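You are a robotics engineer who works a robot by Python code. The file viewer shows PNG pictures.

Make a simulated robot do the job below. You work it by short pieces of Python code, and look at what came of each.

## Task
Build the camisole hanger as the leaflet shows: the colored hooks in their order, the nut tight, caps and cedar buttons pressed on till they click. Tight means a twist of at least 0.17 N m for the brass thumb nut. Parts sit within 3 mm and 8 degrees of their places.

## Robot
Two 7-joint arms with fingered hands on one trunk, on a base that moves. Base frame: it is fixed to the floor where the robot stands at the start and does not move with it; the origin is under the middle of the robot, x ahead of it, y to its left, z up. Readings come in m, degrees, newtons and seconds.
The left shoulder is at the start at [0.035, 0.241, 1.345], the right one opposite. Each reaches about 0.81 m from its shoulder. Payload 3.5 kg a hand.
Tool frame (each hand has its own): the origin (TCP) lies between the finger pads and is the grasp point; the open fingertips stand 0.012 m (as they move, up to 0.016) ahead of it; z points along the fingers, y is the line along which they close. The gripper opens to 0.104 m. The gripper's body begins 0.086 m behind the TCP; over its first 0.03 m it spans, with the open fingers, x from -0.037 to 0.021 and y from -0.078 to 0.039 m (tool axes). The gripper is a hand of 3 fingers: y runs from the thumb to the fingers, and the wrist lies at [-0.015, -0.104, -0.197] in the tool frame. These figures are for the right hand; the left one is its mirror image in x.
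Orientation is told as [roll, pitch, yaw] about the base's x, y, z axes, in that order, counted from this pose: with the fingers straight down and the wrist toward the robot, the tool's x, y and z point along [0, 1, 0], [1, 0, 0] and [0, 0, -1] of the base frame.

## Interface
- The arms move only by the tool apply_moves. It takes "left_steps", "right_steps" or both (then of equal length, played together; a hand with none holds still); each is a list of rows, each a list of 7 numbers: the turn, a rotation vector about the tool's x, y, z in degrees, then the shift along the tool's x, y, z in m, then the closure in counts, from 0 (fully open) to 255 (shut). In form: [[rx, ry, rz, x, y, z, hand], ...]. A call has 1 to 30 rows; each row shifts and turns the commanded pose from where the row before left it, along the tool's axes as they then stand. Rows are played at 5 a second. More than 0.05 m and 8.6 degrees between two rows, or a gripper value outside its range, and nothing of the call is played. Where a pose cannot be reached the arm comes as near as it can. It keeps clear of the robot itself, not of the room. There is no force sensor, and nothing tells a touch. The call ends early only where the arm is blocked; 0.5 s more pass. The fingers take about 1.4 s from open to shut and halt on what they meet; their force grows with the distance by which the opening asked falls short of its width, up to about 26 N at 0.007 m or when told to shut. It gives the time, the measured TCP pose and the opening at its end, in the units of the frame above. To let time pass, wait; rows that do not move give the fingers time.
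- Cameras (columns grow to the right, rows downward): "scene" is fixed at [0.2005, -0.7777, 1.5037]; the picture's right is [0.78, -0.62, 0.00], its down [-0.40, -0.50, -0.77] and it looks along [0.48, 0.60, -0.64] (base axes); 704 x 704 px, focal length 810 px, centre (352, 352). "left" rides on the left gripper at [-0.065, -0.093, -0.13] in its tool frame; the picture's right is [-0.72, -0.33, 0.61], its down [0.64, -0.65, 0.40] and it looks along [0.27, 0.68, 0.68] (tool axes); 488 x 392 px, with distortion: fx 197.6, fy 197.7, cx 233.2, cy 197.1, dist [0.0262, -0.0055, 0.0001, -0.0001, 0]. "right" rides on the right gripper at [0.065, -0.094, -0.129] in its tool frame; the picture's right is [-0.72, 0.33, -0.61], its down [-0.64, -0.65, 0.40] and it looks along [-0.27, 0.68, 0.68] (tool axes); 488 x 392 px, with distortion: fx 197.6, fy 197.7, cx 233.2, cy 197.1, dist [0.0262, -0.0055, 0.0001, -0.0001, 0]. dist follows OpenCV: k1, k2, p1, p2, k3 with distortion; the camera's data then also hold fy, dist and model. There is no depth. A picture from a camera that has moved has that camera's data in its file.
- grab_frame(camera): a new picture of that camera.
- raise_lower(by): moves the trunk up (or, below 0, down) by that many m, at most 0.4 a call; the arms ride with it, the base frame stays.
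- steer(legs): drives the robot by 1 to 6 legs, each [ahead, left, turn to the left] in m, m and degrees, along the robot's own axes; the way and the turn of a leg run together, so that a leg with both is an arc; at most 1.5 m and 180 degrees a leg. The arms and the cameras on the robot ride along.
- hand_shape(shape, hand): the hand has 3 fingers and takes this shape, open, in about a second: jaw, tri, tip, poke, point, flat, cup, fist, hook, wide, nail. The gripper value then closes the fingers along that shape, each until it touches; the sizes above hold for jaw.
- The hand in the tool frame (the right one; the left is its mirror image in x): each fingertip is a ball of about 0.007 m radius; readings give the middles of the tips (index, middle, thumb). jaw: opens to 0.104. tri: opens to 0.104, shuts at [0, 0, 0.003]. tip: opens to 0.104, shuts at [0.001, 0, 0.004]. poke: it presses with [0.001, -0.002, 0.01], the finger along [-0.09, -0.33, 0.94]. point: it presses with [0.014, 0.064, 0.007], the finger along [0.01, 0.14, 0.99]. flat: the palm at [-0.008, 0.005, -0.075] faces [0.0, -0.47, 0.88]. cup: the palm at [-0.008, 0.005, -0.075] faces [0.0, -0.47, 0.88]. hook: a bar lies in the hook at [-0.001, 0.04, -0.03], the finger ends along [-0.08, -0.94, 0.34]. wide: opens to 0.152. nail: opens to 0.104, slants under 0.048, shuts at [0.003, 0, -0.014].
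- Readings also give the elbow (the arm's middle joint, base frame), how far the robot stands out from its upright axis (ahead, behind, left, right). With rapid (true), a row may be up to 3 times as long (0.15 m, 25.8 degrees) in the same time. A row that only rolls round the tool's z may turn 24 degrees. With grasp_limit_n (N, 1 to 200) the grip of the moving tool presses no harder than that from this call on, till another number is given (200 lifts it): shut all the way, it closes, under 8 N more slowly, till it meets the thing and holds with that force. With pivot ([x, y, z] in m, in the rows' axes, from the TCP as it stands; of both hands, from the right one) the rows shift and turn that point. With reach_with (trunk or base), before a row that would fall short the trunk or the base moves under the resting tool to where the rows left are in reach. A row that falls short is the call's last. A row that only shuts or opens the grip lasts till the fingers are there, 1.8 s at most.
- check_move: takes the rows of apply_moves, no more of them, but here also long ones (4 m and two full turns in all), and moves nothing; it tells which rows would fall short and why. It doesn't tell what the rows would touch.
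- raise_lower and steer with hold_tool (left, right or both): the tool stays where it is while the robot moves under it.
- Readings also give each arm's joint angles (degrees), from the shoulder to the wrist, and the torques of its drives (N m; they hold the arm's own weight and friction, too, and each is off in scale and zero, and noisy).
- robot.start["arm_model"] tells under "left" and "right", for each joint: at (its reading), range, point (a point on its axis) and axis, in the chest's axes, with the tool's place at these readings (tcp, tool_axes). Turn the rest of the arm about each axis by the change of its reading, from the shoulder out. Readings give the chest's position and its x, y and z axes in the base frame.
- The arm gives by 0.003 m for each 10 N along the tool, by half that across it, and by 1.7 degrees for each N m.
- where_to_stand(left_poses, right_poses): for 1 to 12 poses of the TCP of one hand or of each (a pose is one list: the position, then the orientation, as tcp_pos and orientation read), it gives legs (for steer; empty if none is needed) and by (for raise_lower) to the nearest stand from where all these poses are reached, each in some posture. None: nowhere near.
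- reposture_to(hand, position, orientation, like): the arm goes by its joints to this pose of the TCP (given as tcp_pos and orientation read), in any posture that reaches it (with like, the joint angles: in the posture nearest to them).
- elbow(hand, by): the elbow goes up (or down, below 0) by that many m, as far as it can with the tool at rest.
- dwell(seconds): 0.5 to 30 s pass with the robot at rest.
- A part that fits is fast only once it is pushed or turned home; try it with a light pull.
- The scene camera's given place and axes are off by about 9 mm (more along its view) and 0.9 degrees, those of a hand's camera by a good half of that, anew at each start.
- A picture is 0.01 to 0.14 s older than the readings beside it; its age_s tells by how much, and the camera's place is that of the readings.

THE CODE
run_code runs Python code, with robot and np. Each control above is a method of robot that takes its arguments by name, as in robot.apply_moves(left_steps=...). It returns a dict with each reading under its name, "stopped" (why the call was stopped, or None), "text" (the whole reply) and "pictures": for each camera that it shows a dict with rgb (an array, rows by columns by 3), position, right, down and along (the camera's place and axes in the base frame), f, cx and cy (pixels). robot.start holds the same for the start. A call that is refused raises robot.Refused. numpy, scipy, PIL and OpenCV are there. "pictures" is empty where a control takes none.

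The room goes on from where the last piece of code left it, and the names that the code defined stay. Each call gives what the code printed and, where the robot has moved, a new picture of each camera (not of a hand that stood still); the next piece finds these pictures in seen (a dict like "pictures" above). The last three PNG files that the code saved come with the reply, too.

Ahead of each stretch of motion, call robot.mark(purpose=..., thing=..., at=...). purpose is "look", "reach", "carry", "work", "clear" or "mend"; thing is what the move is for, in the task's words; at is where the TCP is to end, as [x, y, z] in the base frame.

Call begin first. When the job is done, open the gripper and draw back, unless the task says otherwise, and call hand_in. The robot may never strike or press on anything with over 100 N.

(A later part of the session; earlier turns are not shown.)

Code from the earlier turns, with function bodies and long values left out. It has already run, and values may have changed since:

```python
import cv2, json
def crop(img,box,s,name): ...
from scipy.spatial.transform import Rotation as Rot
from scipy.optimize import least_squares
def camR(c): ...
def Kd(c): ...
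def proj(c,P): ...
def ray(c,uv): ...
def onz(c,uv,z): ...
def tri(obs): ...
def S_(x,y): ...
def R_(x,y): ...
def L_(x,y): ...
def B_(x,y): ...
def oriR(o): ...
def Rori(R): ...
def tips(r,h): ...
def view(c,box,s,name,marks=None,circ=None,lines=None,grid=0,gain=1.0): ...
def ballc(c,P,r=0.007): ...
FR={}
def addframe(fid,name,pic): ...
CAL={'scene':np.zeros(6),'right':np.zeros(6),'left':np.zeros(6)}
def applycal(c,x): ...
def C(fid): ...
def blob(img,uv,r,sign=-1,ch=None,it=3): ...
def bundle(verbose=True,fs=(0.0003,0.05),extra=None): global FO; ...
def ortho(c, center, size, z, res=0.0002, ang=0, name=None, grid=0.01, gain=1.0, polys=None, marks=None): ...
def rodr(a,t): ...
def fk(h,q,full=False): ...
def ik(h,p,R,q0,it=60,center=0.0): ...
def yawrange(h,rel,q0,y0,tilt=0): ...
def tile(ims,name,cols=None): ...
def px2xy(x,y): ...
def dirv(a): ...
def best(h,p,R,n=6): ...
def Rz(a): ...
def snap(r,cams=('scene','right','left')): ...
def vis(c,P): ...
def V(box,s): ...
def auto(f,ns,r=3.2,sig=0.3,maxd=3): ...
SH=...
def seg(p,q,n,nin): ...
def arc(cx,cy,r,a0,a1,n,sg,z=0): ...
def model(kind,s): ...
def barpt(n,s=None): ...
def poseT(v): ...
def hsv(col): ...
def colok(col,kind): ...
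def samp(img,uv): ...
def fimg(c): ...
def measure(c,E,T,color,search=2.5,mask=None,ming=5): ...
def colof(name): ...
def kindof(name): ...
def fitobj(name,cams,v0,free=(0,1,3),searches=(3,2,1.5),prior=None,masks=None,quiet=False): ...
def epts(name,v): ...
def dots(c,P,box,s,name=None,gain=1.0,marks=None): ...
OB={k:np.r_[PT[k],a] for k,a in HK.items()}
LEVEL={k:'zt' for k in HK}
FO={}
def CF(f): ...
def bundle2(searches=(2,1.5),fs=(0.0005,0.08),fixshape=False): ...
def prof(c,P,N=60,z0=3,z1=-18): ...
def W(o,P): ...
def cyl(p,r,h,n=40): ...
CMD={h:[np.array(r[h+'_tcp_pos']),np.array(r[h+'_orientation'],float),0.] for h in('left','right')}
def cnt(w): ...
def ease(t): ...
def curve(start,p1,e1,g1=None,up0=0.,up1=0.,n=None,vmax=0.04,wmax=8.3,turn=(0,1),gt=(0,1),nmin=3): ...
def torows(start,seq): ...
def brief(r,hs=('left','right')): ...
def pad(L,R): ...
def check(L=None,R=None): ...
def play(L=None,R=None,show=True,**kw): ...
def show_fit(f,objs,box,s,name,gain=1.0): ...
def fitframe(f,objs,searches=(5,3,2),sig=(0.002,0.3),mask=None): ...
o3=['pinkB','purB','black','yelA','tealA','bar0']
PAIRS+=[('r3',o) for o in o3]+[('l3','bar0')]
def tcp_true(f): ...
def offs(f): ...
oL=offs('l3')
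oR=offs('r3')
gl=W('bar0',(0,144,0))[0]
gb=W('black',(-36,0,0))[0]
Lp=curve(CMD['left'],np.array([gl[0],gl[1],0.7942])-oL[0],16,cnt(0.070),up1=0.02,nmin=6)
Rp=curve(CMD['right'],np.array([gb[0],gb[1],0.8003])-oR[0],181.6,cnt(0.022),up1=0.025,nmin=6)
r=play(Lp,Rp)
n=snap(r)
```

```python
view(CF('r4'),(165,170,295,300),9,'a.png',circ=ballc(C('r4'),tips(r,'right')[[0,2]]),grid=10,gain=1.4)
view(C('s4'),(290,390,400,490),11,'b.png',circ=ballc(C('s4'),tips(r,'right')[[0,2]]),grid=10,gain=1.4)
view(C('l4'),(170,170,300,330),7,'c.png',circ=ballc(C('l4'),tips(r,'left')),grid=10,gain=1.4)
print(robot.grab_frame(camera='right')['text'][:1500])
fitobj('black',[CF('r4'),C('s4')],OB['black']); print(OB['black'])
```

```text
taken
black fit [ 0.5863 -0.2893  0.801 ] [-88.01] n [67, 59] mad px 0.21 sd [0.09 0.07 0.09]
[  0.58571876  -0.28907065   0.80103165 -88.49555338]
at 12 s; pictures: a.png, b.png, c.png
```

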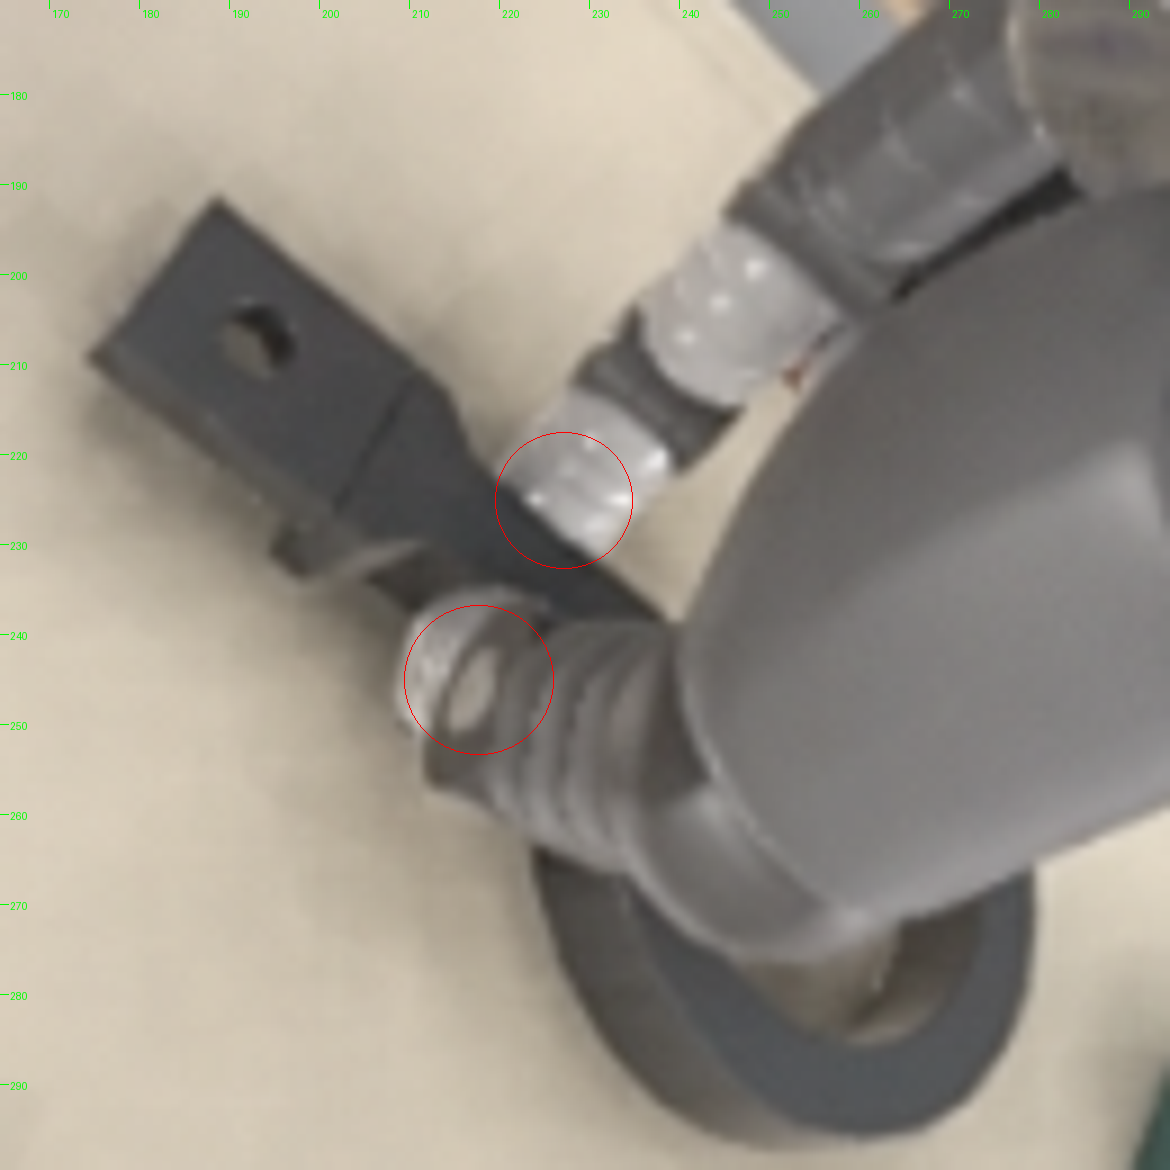

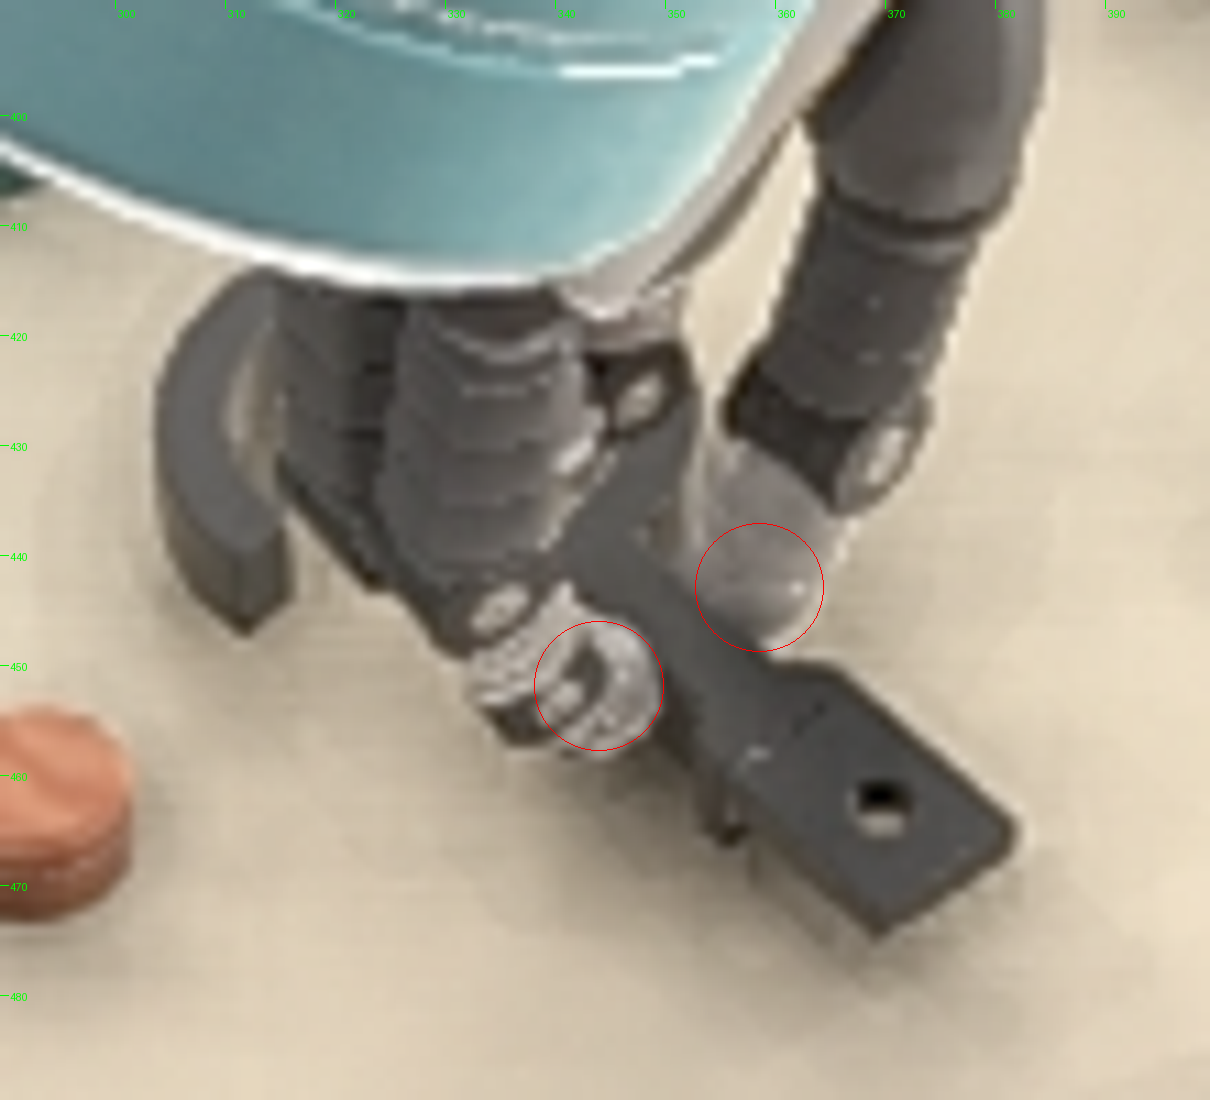

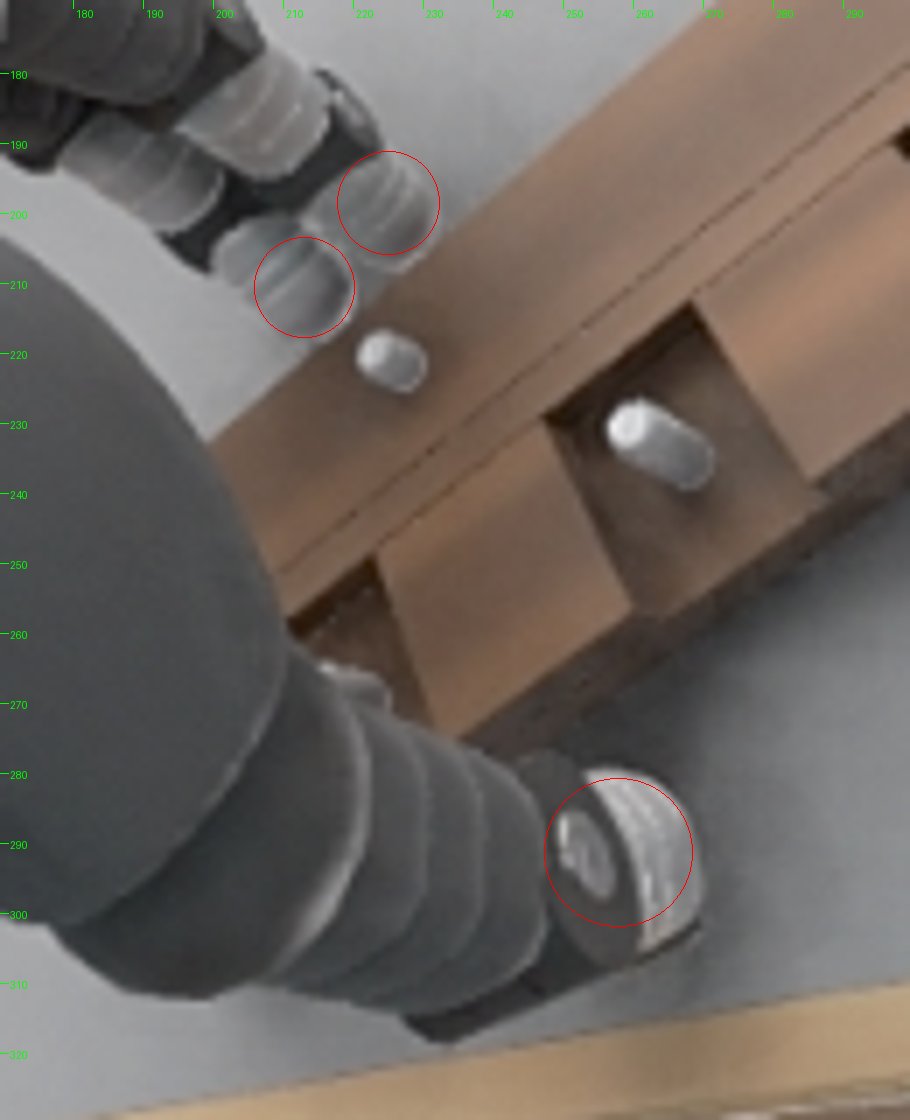

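```python
def hold(h,g,n=1): return [[CMD[h][0].copy(),CMD[h][1].copy(),g] for _ in range(n)]
robot.mark(purpose='reach',thing='wooden bar (left hand) and black hanging hook (right hand)',at=[float(gb[0]),float(gb[1]),0.8])
r=play(hold('left',255),hold('right',255)); n=snap(r); print(n)
fitframe('r%d'%n,['pinkB','purB','tealA'])
print(tcp_true('r%d'%n)[0])
vb=fitobj('black',[CF('r%d'%n),C('s%d'%n)],np.r_[OB['black'],0,0],free=range(6))
vbar=fitobj('bar',[C('l%d'%n)],np.r_[OB['bar0'],0,0],free=range(6))
dots(CF('r%d'%n),epts('black',vb),(165,170,295,300),9,'a.png',gain=1.4)
view(C('s%d'%n),(290,390,400,490),11,'b.png',circ=ballc(C('s4'),tips(r,'right')[[0,2]]),grid=10,gain=1.4)
```

```text
t 13.3 stopped None chest [0.2009, 0.0678, 1.2193]
left [0.5047, 0.3247, 0.7944] [0.0, 0.0, 16.1] w 0.048 err mm [-0.4 -0.2  0.1] [0.  0.  0.1] 
  q [15.7, 15.4, -38.7, 112.1, -0.6, -76.8, 31.2] elbow [0.1364, 0.3791, 0.9292] 
  tips [[-0.0059, 0.0321, 0.0045], [0.0111, 0.0327, 0.0033], [0.0007, -0.0322, 0.0034]] 
  tq [7.28, -1.11, 2.16, 4.96, -0.09, 0.56, 0.03]
right [0.5863, -0.2537, 0.8001] [-0.2, -0.2, -178.6] w 0.0133 err mm [0.  1.3 0.2] [ 0.2  0.2 -0.2] 
  q [-1.4, 69.2, -14.3, 95.1, 87.8, -100.9, -144.7] elbow [0.4701, -0.3782, 1.1015] 
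  tips [[0.0007, 0.0102, 0.0018], [-0.0081, -0.0027, -0.0585], [0.0001, -0.0088, 0.0012]] 
  tq [4.52, 9.76, 4.78, 1.71, 0.23, -0.45, 0.11]
5
r5 frame corr cam [ 0.5   0.49  0.36 -0.03  0.07 -0.  ] world mm [-0.11  0.76 -0.13] n 162 mad 0.13
[ 0.586185   -0.25273174  0.80006332]
black fit [ 0.5864 -0.2896  0.8014] [-86.82   3.01   0.41] n [68, 57] mad px 0.23 sd [0.09 0.1  0.13 0.1  0.37 0.12]
bar fit [0.5449 0.1868 0.7931] [16.37  0.09 -0.05] n [105] mad px 0.06 sd [0.07 0.04 0.09 0.06 0.08 0.1 ]
at 13 s; pictures: scene, right, left, a.png, b.png
```

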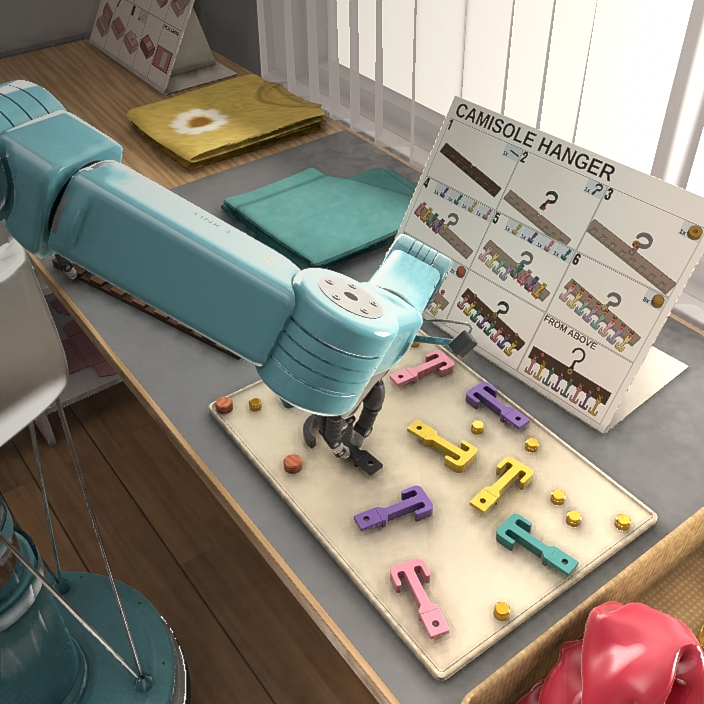

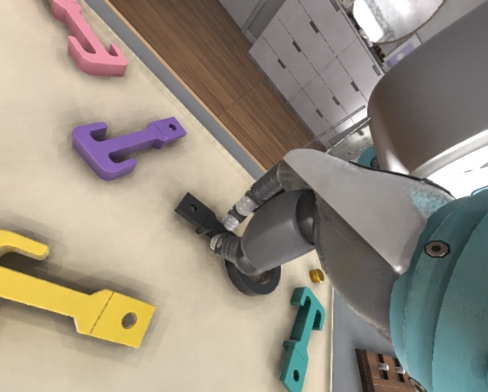

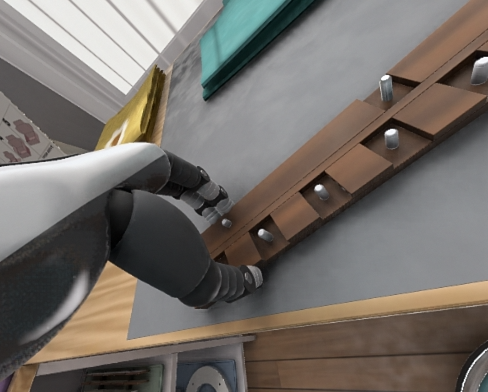

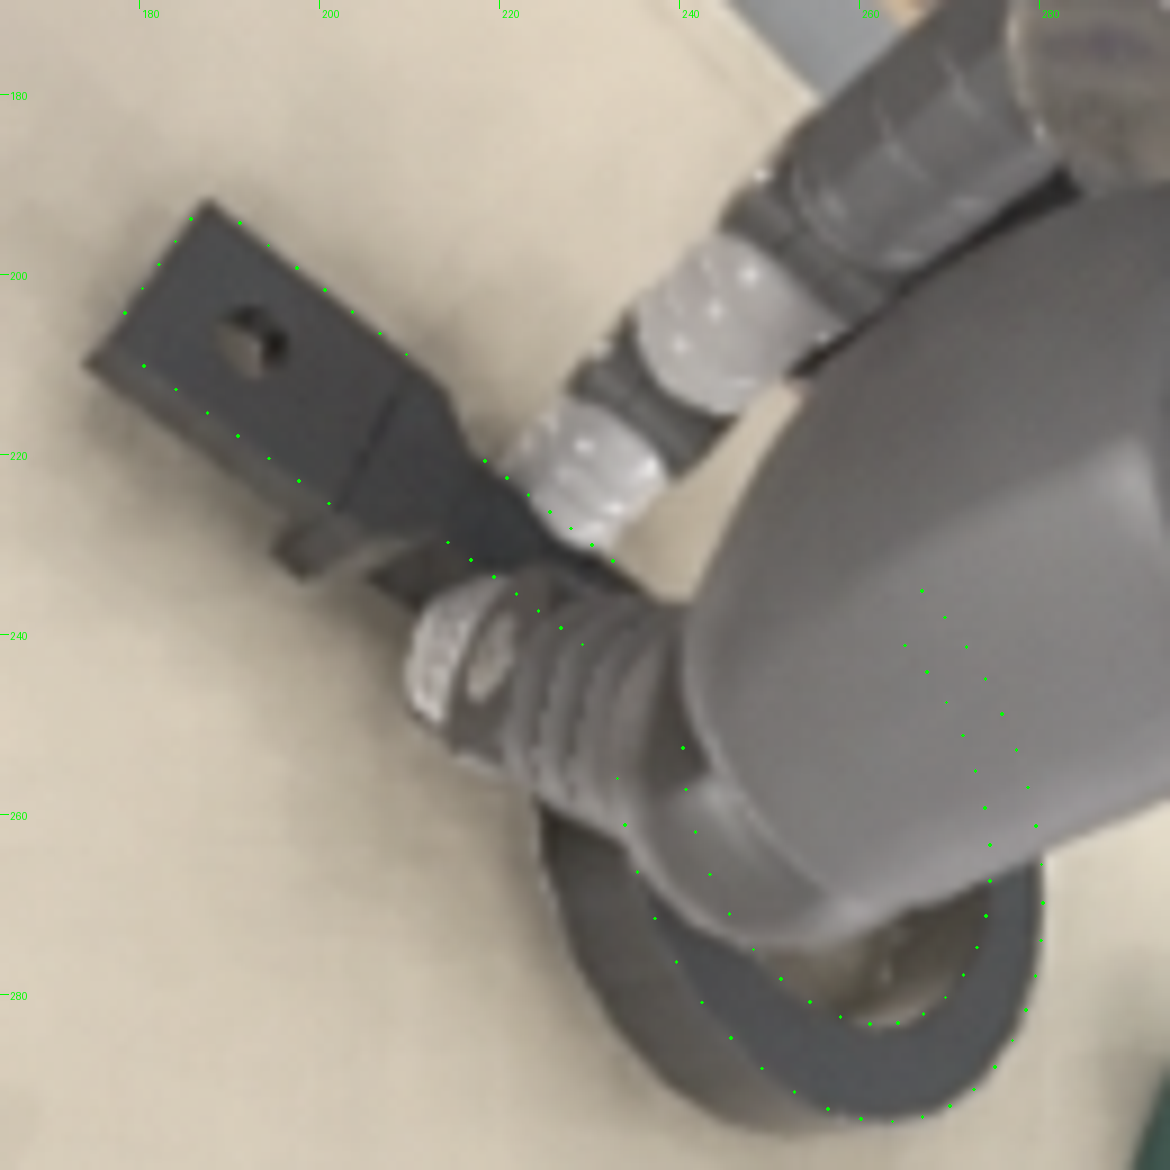

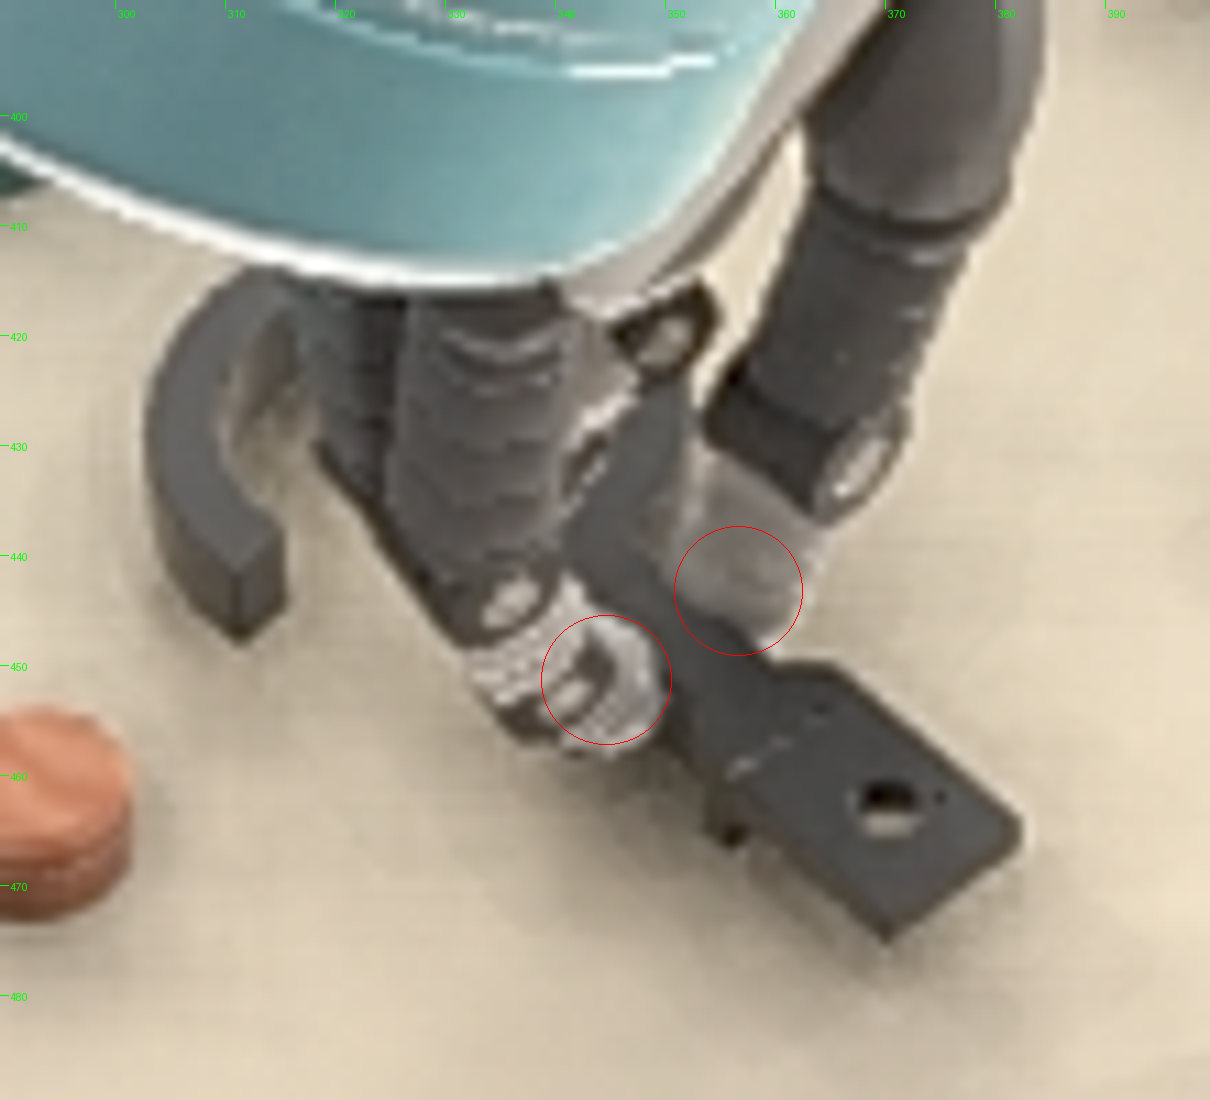

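```python
def M4(p,R): T=np.eye(4); T[:3,:3]=R; T[:3,3]=p; return T
def V6(T):
    e=Rot.from_matrix(T[:3,:3]).as_euler('xyz',degrees=True); return np.r_[T[:3,3],e[2],e[0],e[1]]
def unwrap(e,ref): e=np.array(e,float); e[2]=ref+(e[2]-ref+180)%360-180; return e
inv=np.linalg.inv
Tin=inv(M4(*tcp_true('r5')))@M4(*poseT(vb)); print(V6(Tin))
rd=FR['l5']['rd']; TinL=inv(M4(rd['left_tcp_pos'],oriR(rd['left_orientation'])))@M4(*poseT(np.r_[vbar[:4]]))
bar_goal=np.array([0.572,0.170,vbar[2],0.])
TL=M4(*poseT(bar_goal))@inv(TinL); print(TL[:3,3],Rori(TL[:3,:3]))
hole=M4(*poseT(bar_goal))@np.r_[barpt('stud')[:2]*1e-3,0,1]
TR=M4(*poseT([hole[0],hole[1],SH['zb']*1e-3+0.025,180]))@inv(Tin); print(TR[:3,3],Rori(TR[:3,:3]))
Lp=curve(CMD['left'],np.r_[TL[:2,3],CMD['left'][0][2]],Rori(TL[:3,:3])[2],nmin=11)
Rp=curve(CMD['right'],TR[:3,3],[0,0,Rori(TR[:3,:3])[2]],up0=0.10,up1=0.07,turn=(0.1,0.9),nmin=20)
check(Lp,Rp)
robot.mark(purpose='carry',thing='wooden bar (left hand) and black hanging hook (right hand)',at=TR[:3,3].round(4).tolist())
r=play(Lp,Rp); n=snap(r); print(n)
```

```text
[ 3.69001334e-02  6.55157192e-04 -1.46071133e-03 -1.82768943e+00
 -1.76781116e+02 -1.48838822e-01]
[0.57224817 0.31360948 0.7944    ] [ 0.          0.         -0.27276299]
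[0.62410735 0.16825858 0.81706251] [ 0.25153273 -3.21249806 88.16943915]
check 22 rows: every row is in reach
left fingertips at the last pose, as now bent (base frame): [[0.604, 0.308, 0.79], [0.605, 0.325, 0.79], [0.54, 0.314, 0.791]]
right fingertips at the last pose, as now bent (base frame): [[0.624, 0.18, 0.815], [0.633, 0.166, 0.875], [0.625, 0.161, 0.816]]
t 18.1 stopped None chest [0.199, 0.0683, 1.2206]
left [0.574, 0.3148, 0.7946] [-0.2, -0.1, -0.1] w 0.045 err mm [1.8 1.2 0.3] [-0.2 -0.1  0.2] 
  q [28.4, 12.5, -41.4, 96.1, 14.5, -68.1, 15.9] elbow [0.1985, 0.3899, 0.9519] 
  tips [[-0.0059, 0.0321, 0.0045], [0.0109, 0.0319, 0.0041], [0.0007, -0.0322, 0.0034]] 
  tq [8.88, -2.39, 2.28, 4.84, 0.06, 0.49, -0.04]
right [0.6252, 0.1692, 0.8172] [0.1, 0.0, 88.0] w 0.0133 err mm [1.1 0.9 0.1] [ 0.   0.1 -0.2] 
  q [28.3, 23.7, -31.4, 99.4, 48.4, -71.6, -26.9] elbow [0.4966, -0.1703, 0.963] 
  tips [[0.0017, 0.0104, 0.0018], [-0.0087, -0.002, -0.0574], [0.0001, -0.0088, 0.0012]] 
  tq [9.62, 1.59, 3.49, 4.74, 0.26, 0.72, 0.07]
6
at 18 s; pictures: scene, right, left
```

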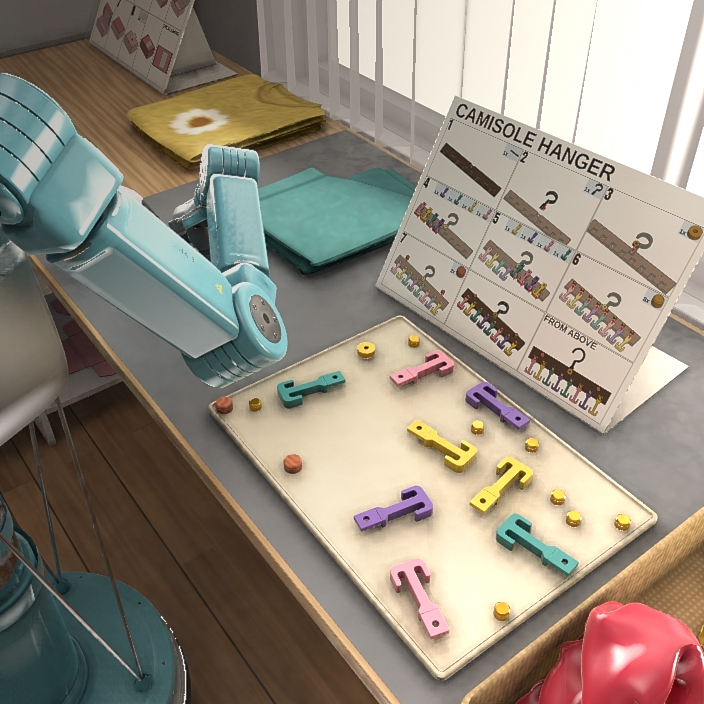

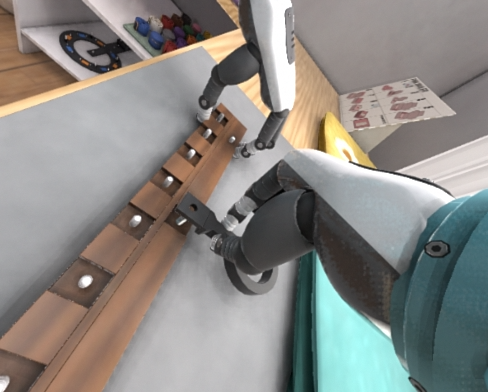

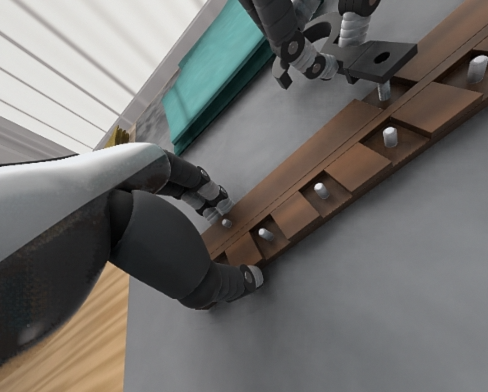

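```python
def polymask(shape,polys):
    m=np.zeros(shape[:2],np.uint8)
    for p in polys: cv2.fillPoly(m,[np.int32(p)],1)
    return m>0
MR=polymask((392,488),[[(218,222),(240,195),(283,150),(330,145),(488,180),(488,392),(390,392),(385,330),(320,290),(280,268),(262,275),(240,274),(222,260),(207,253),(207,238),(220,231),(232,232)]])
b6l=fitobj('bar',[C('l6')],np.r_[bar_goal+[0.001,0.001,0,0],0,0],free=range(6),searches=(5,3,2,1.5))
b6r=fitobj('bar',[C('r6')],np.r_[bar_goal+[0.001,0.001,0,0],0,0],free=range(6),searches=(5,3,2,1.5))
OB['bar']=np.r_[(b6l[:2]+b6r[:2])/2,SH['zb']*1e-3,(b6l[3]+b6r[3])/2]; LEVEL['bar']='zb'
fitframe('l6',['bar'],sig=(0.001,0.15)); fitframe('r6',['bar'],sig=(0.001,0.15))
v0=V6(M4(*tcp_true('r6'))@Tin); print(v0)
vr=fitobj('black',[CF('r6')],v0,free=range(6),masks=[MR])
v=fitobj('black',[CF('r6'),CF('l6')],v0,free=range(6),masks=[MR,None])
print('stud',W('bar',barpt('stud')))
dots(CF('r6'),np.r_[epts('black',v),epts('bar',OB['bar'])],(150,170,295,300),9,'a.png',gain=1.6,marks=[W('bar',barpt('stud'))[0],v[:3]])
dots(CF('l6'),np.r_[epts('black',v),epts('bar',OB['bar'])],(260,0,440,150),8,'b.png',gain=1.6,marks=[W('bar',barpt('stud'))[0],v[:3]])
```

```text
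bar fit [0.5758 0.17   0.7932] [ 0.88  0.09 -0.16] n [89] mad px 0.06 sd [0.09 0.05 0.1  0.07 0.09 0.12]
bar fit [0.5756 0.168  0.7926] [ 0.88 -0.11  0.25] n [160] mad px 0.13 sd [0.04 0.05 0.12 0.02 0.05 0.29]
l6 frame corr cam [ 0.27 -0.81 -0.51 -0.03  0.1  -0.04] world mm [ 0.09 -0.85  0.51] n 89 mad 0.06
r6 frame corr cam [ 0.76 -0.87 -0.15  0.07  0.1   0.01] world mm [-0.02  0.71  0.92] n 161 mad 0.13
[5.88422067e-01 1.72109794e-01 8.19844442e-01 1.79823691e+02
 3.10546462e+00 8.64110241e-02]
black fit [0.588  0.1667 0.8242] [183.53   3.82  -6.61] n [29] mad px 0.12 sd [0.39 1.41 2.09 0.68 1.01 1.27]
black fit [0.59   0.17   0.8193] [ 1.803e+02  2.720e+00 -7.000e-02] n [21, 57] mad px 0.41 sd [0.1  0.07 0.08 0.15 0.37 0.09]
stud [[0.59098406 0.16924777 0.80330418]]
at 18 s; pictures: a.png, b.png
```

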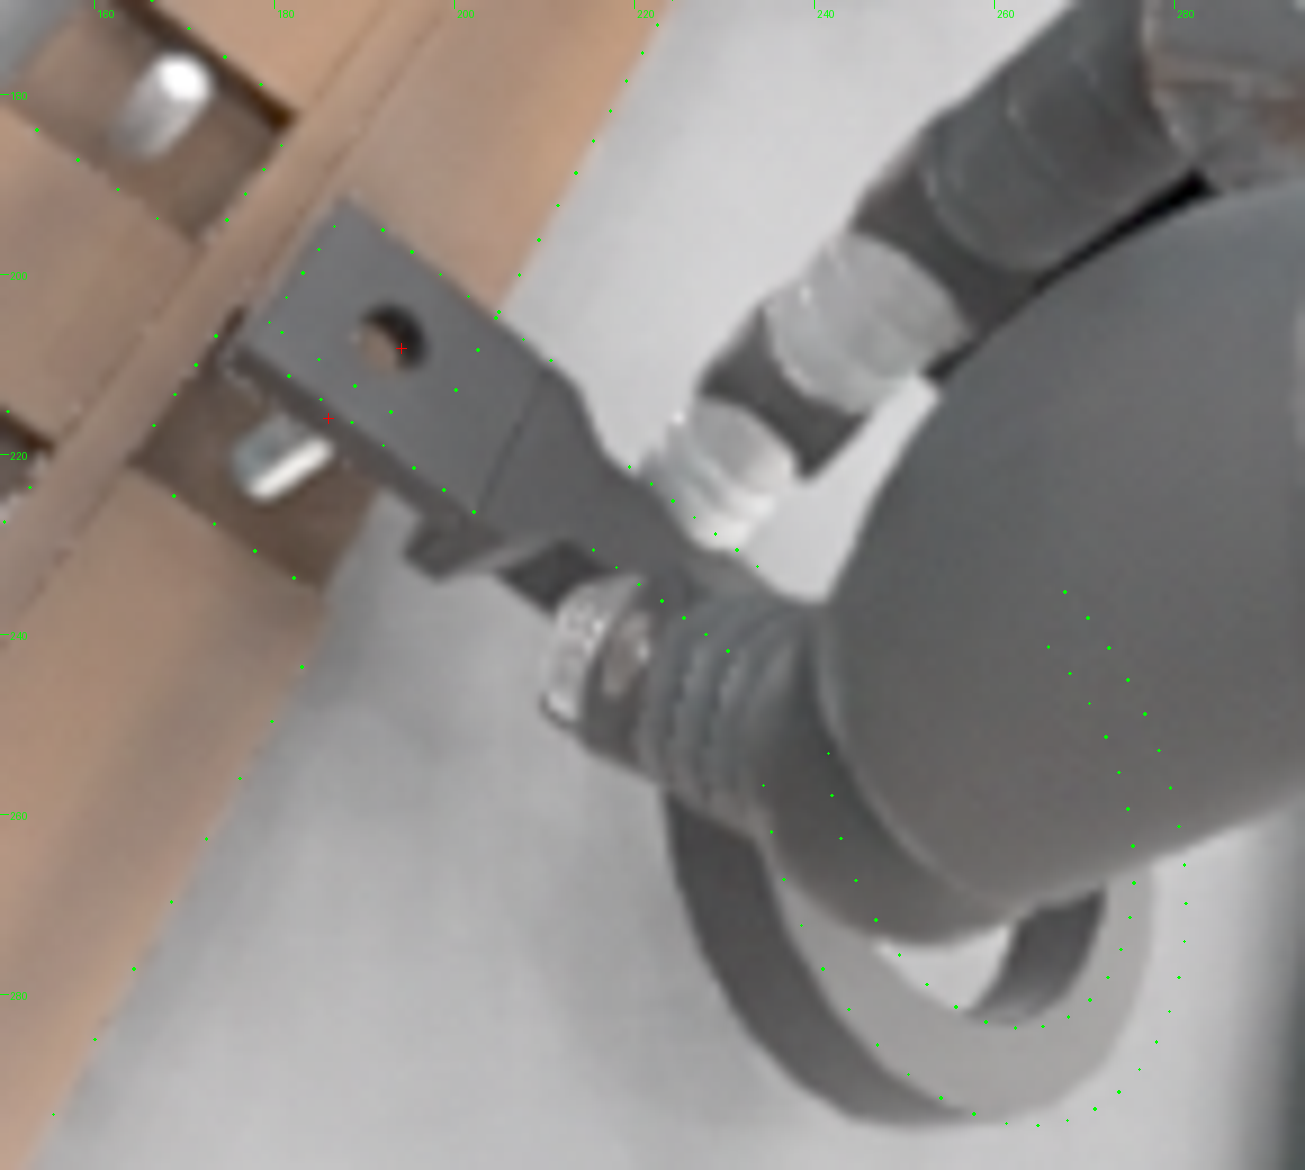

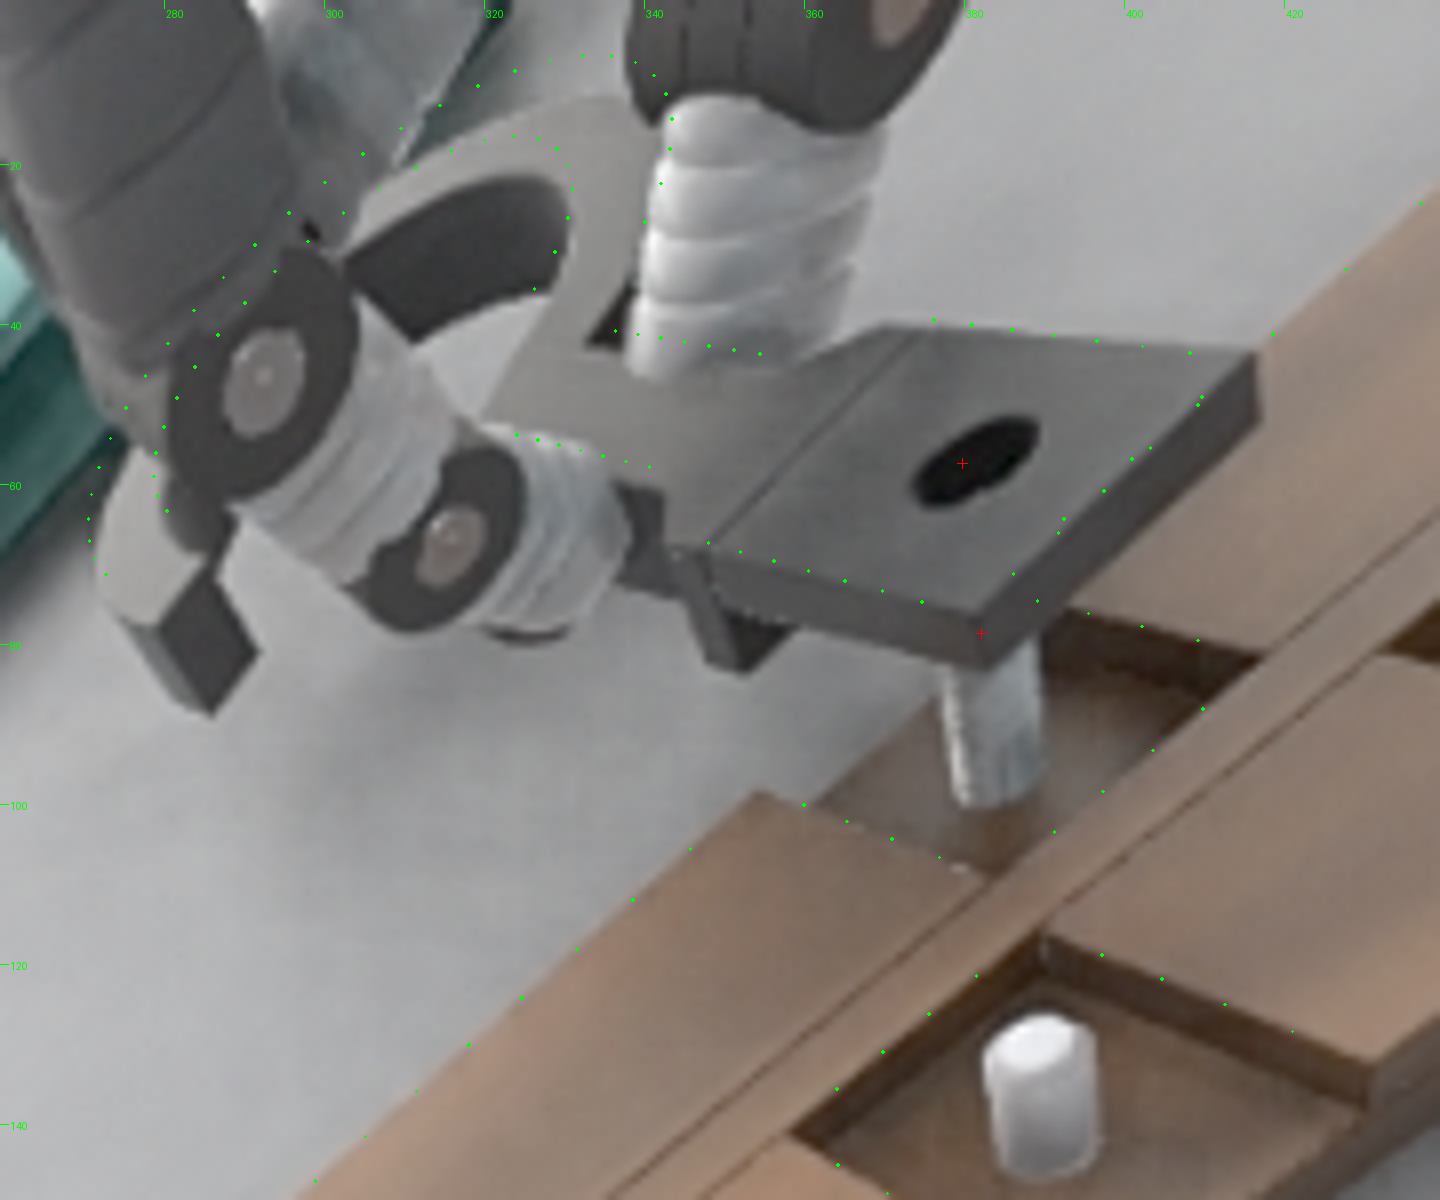

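```python
_colok=colok
def colok(col,kind): return np.ones(len(col),bool) if kind is None else _colok(col,kind)
def fitpts(obs,v0,free=range(6),prior=None):
    v=np.array(v0,float); free=list(free); sc=np.array([1e-3]*3+[1]*3)[:len(v)]
    def res(x):
        w=v.copy(); w[free]=x*sc[free]; p,R=poseT(w)
        r=[(proj(c,p+R@np.array(P)*1e-3)[0]-uv) for c,P,uv in obs]
        if prior is not None: r.append(0.4*((w-np.array(v0))/sc/np.array(prior))[free])
        return np.concatenate(r)
    s=least_squares(res,v[free]/sc[free]); v[free]=s.x*sc[free]; print('pts',v[:3].round(4),v[3:].round(2),'res',s.fun.round(1)); return v
a=V((260,0),8); b=V((150,170),9); cl,cr=CF('l6'),CF('r6')
obs=[(cl,(0,0,0),a(976,461)),(cl,(11,-10,0),a(983,612)),(cl,(11,10,0),a(1254,352)),(cl,(-14,-10,0),a(708,548)),(cl,(-14,10,0),a(931,331)),
(cr,(0,0,0),b(392,340)),(cr,(11,-10,0),b(345,195)),(cr,(11,10,0),b(237,342)),(cr,(-14,-10,0),b(545,368)),(cr,(-14,10,0),b(478,512))]
v=fitpts(obs,v0); fitpts(obs[:5],v0); fitpts(obs[5:],v0)
print(tri([(cl,a(976,461)),(cr,b(392,340))]))
print('stud base',tri([(cl,a(1000,783)),(cr,b(262,470))]),W('bar',(SH['studx'],0,-5)))
dots(CF('r6'),np.r_[epts('black',v)],(150,170,295,300),9,'a.png',gain=1.6,marks=[W('bar',barpt('stud'))[0],v[:3]])
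dots(CF('l6'),np.r_[epts('black',v)],(260,0,440,150),8,'b.png',gain=1.6,marks=[W('bar',barpt('stud'))[0],v[:3]])
dots(CF('r6'),epts('bar',OB['bar']),(0,80,300,392),4.5,'c.png',marks=[W('bar',barpt('pin%d'%i))[0] for i in range(1,9)])
```

```text
pts [0.5892 0.17   0.8193] [181.58   1.42  -1.7 ] res [-0.3  0.5 -0.7  0.1  1.1 -0.2 -0.4  0.6  0.5 -0.5  0.3  0.3  0.   0.
  0.8  1.   0.5 -1.5 -0.8  0.4]
pts [0.5918 0.1679 0.8168] [182.63   1.33  -0.44] res [-0.3  0.4  0.  -0.4  0.2  0.2  0.2  0.2 -0.  -0.4]
pts [0.5883 0.1676 0.8227] [179.07   7.95   0.44] res [ 0.1  0.2 -0.5  0.3  0.4 -0.4  0.4 -0.4 -0.4  0.4]
(array([0.58886706, 0.16991361, 0.81954996]), [array([0.2, 0. ]), array([ 0.1, -0. ])])
stud base (array([0.59109386, 0.16917615, 0.78764757]), [array([-0.2, -0. ]), array([-0.1, -0. ])]) [[0.59098406 0.16924777 0.78871936]]
at 18 s; pictures: a.png, b.png, c.png
```

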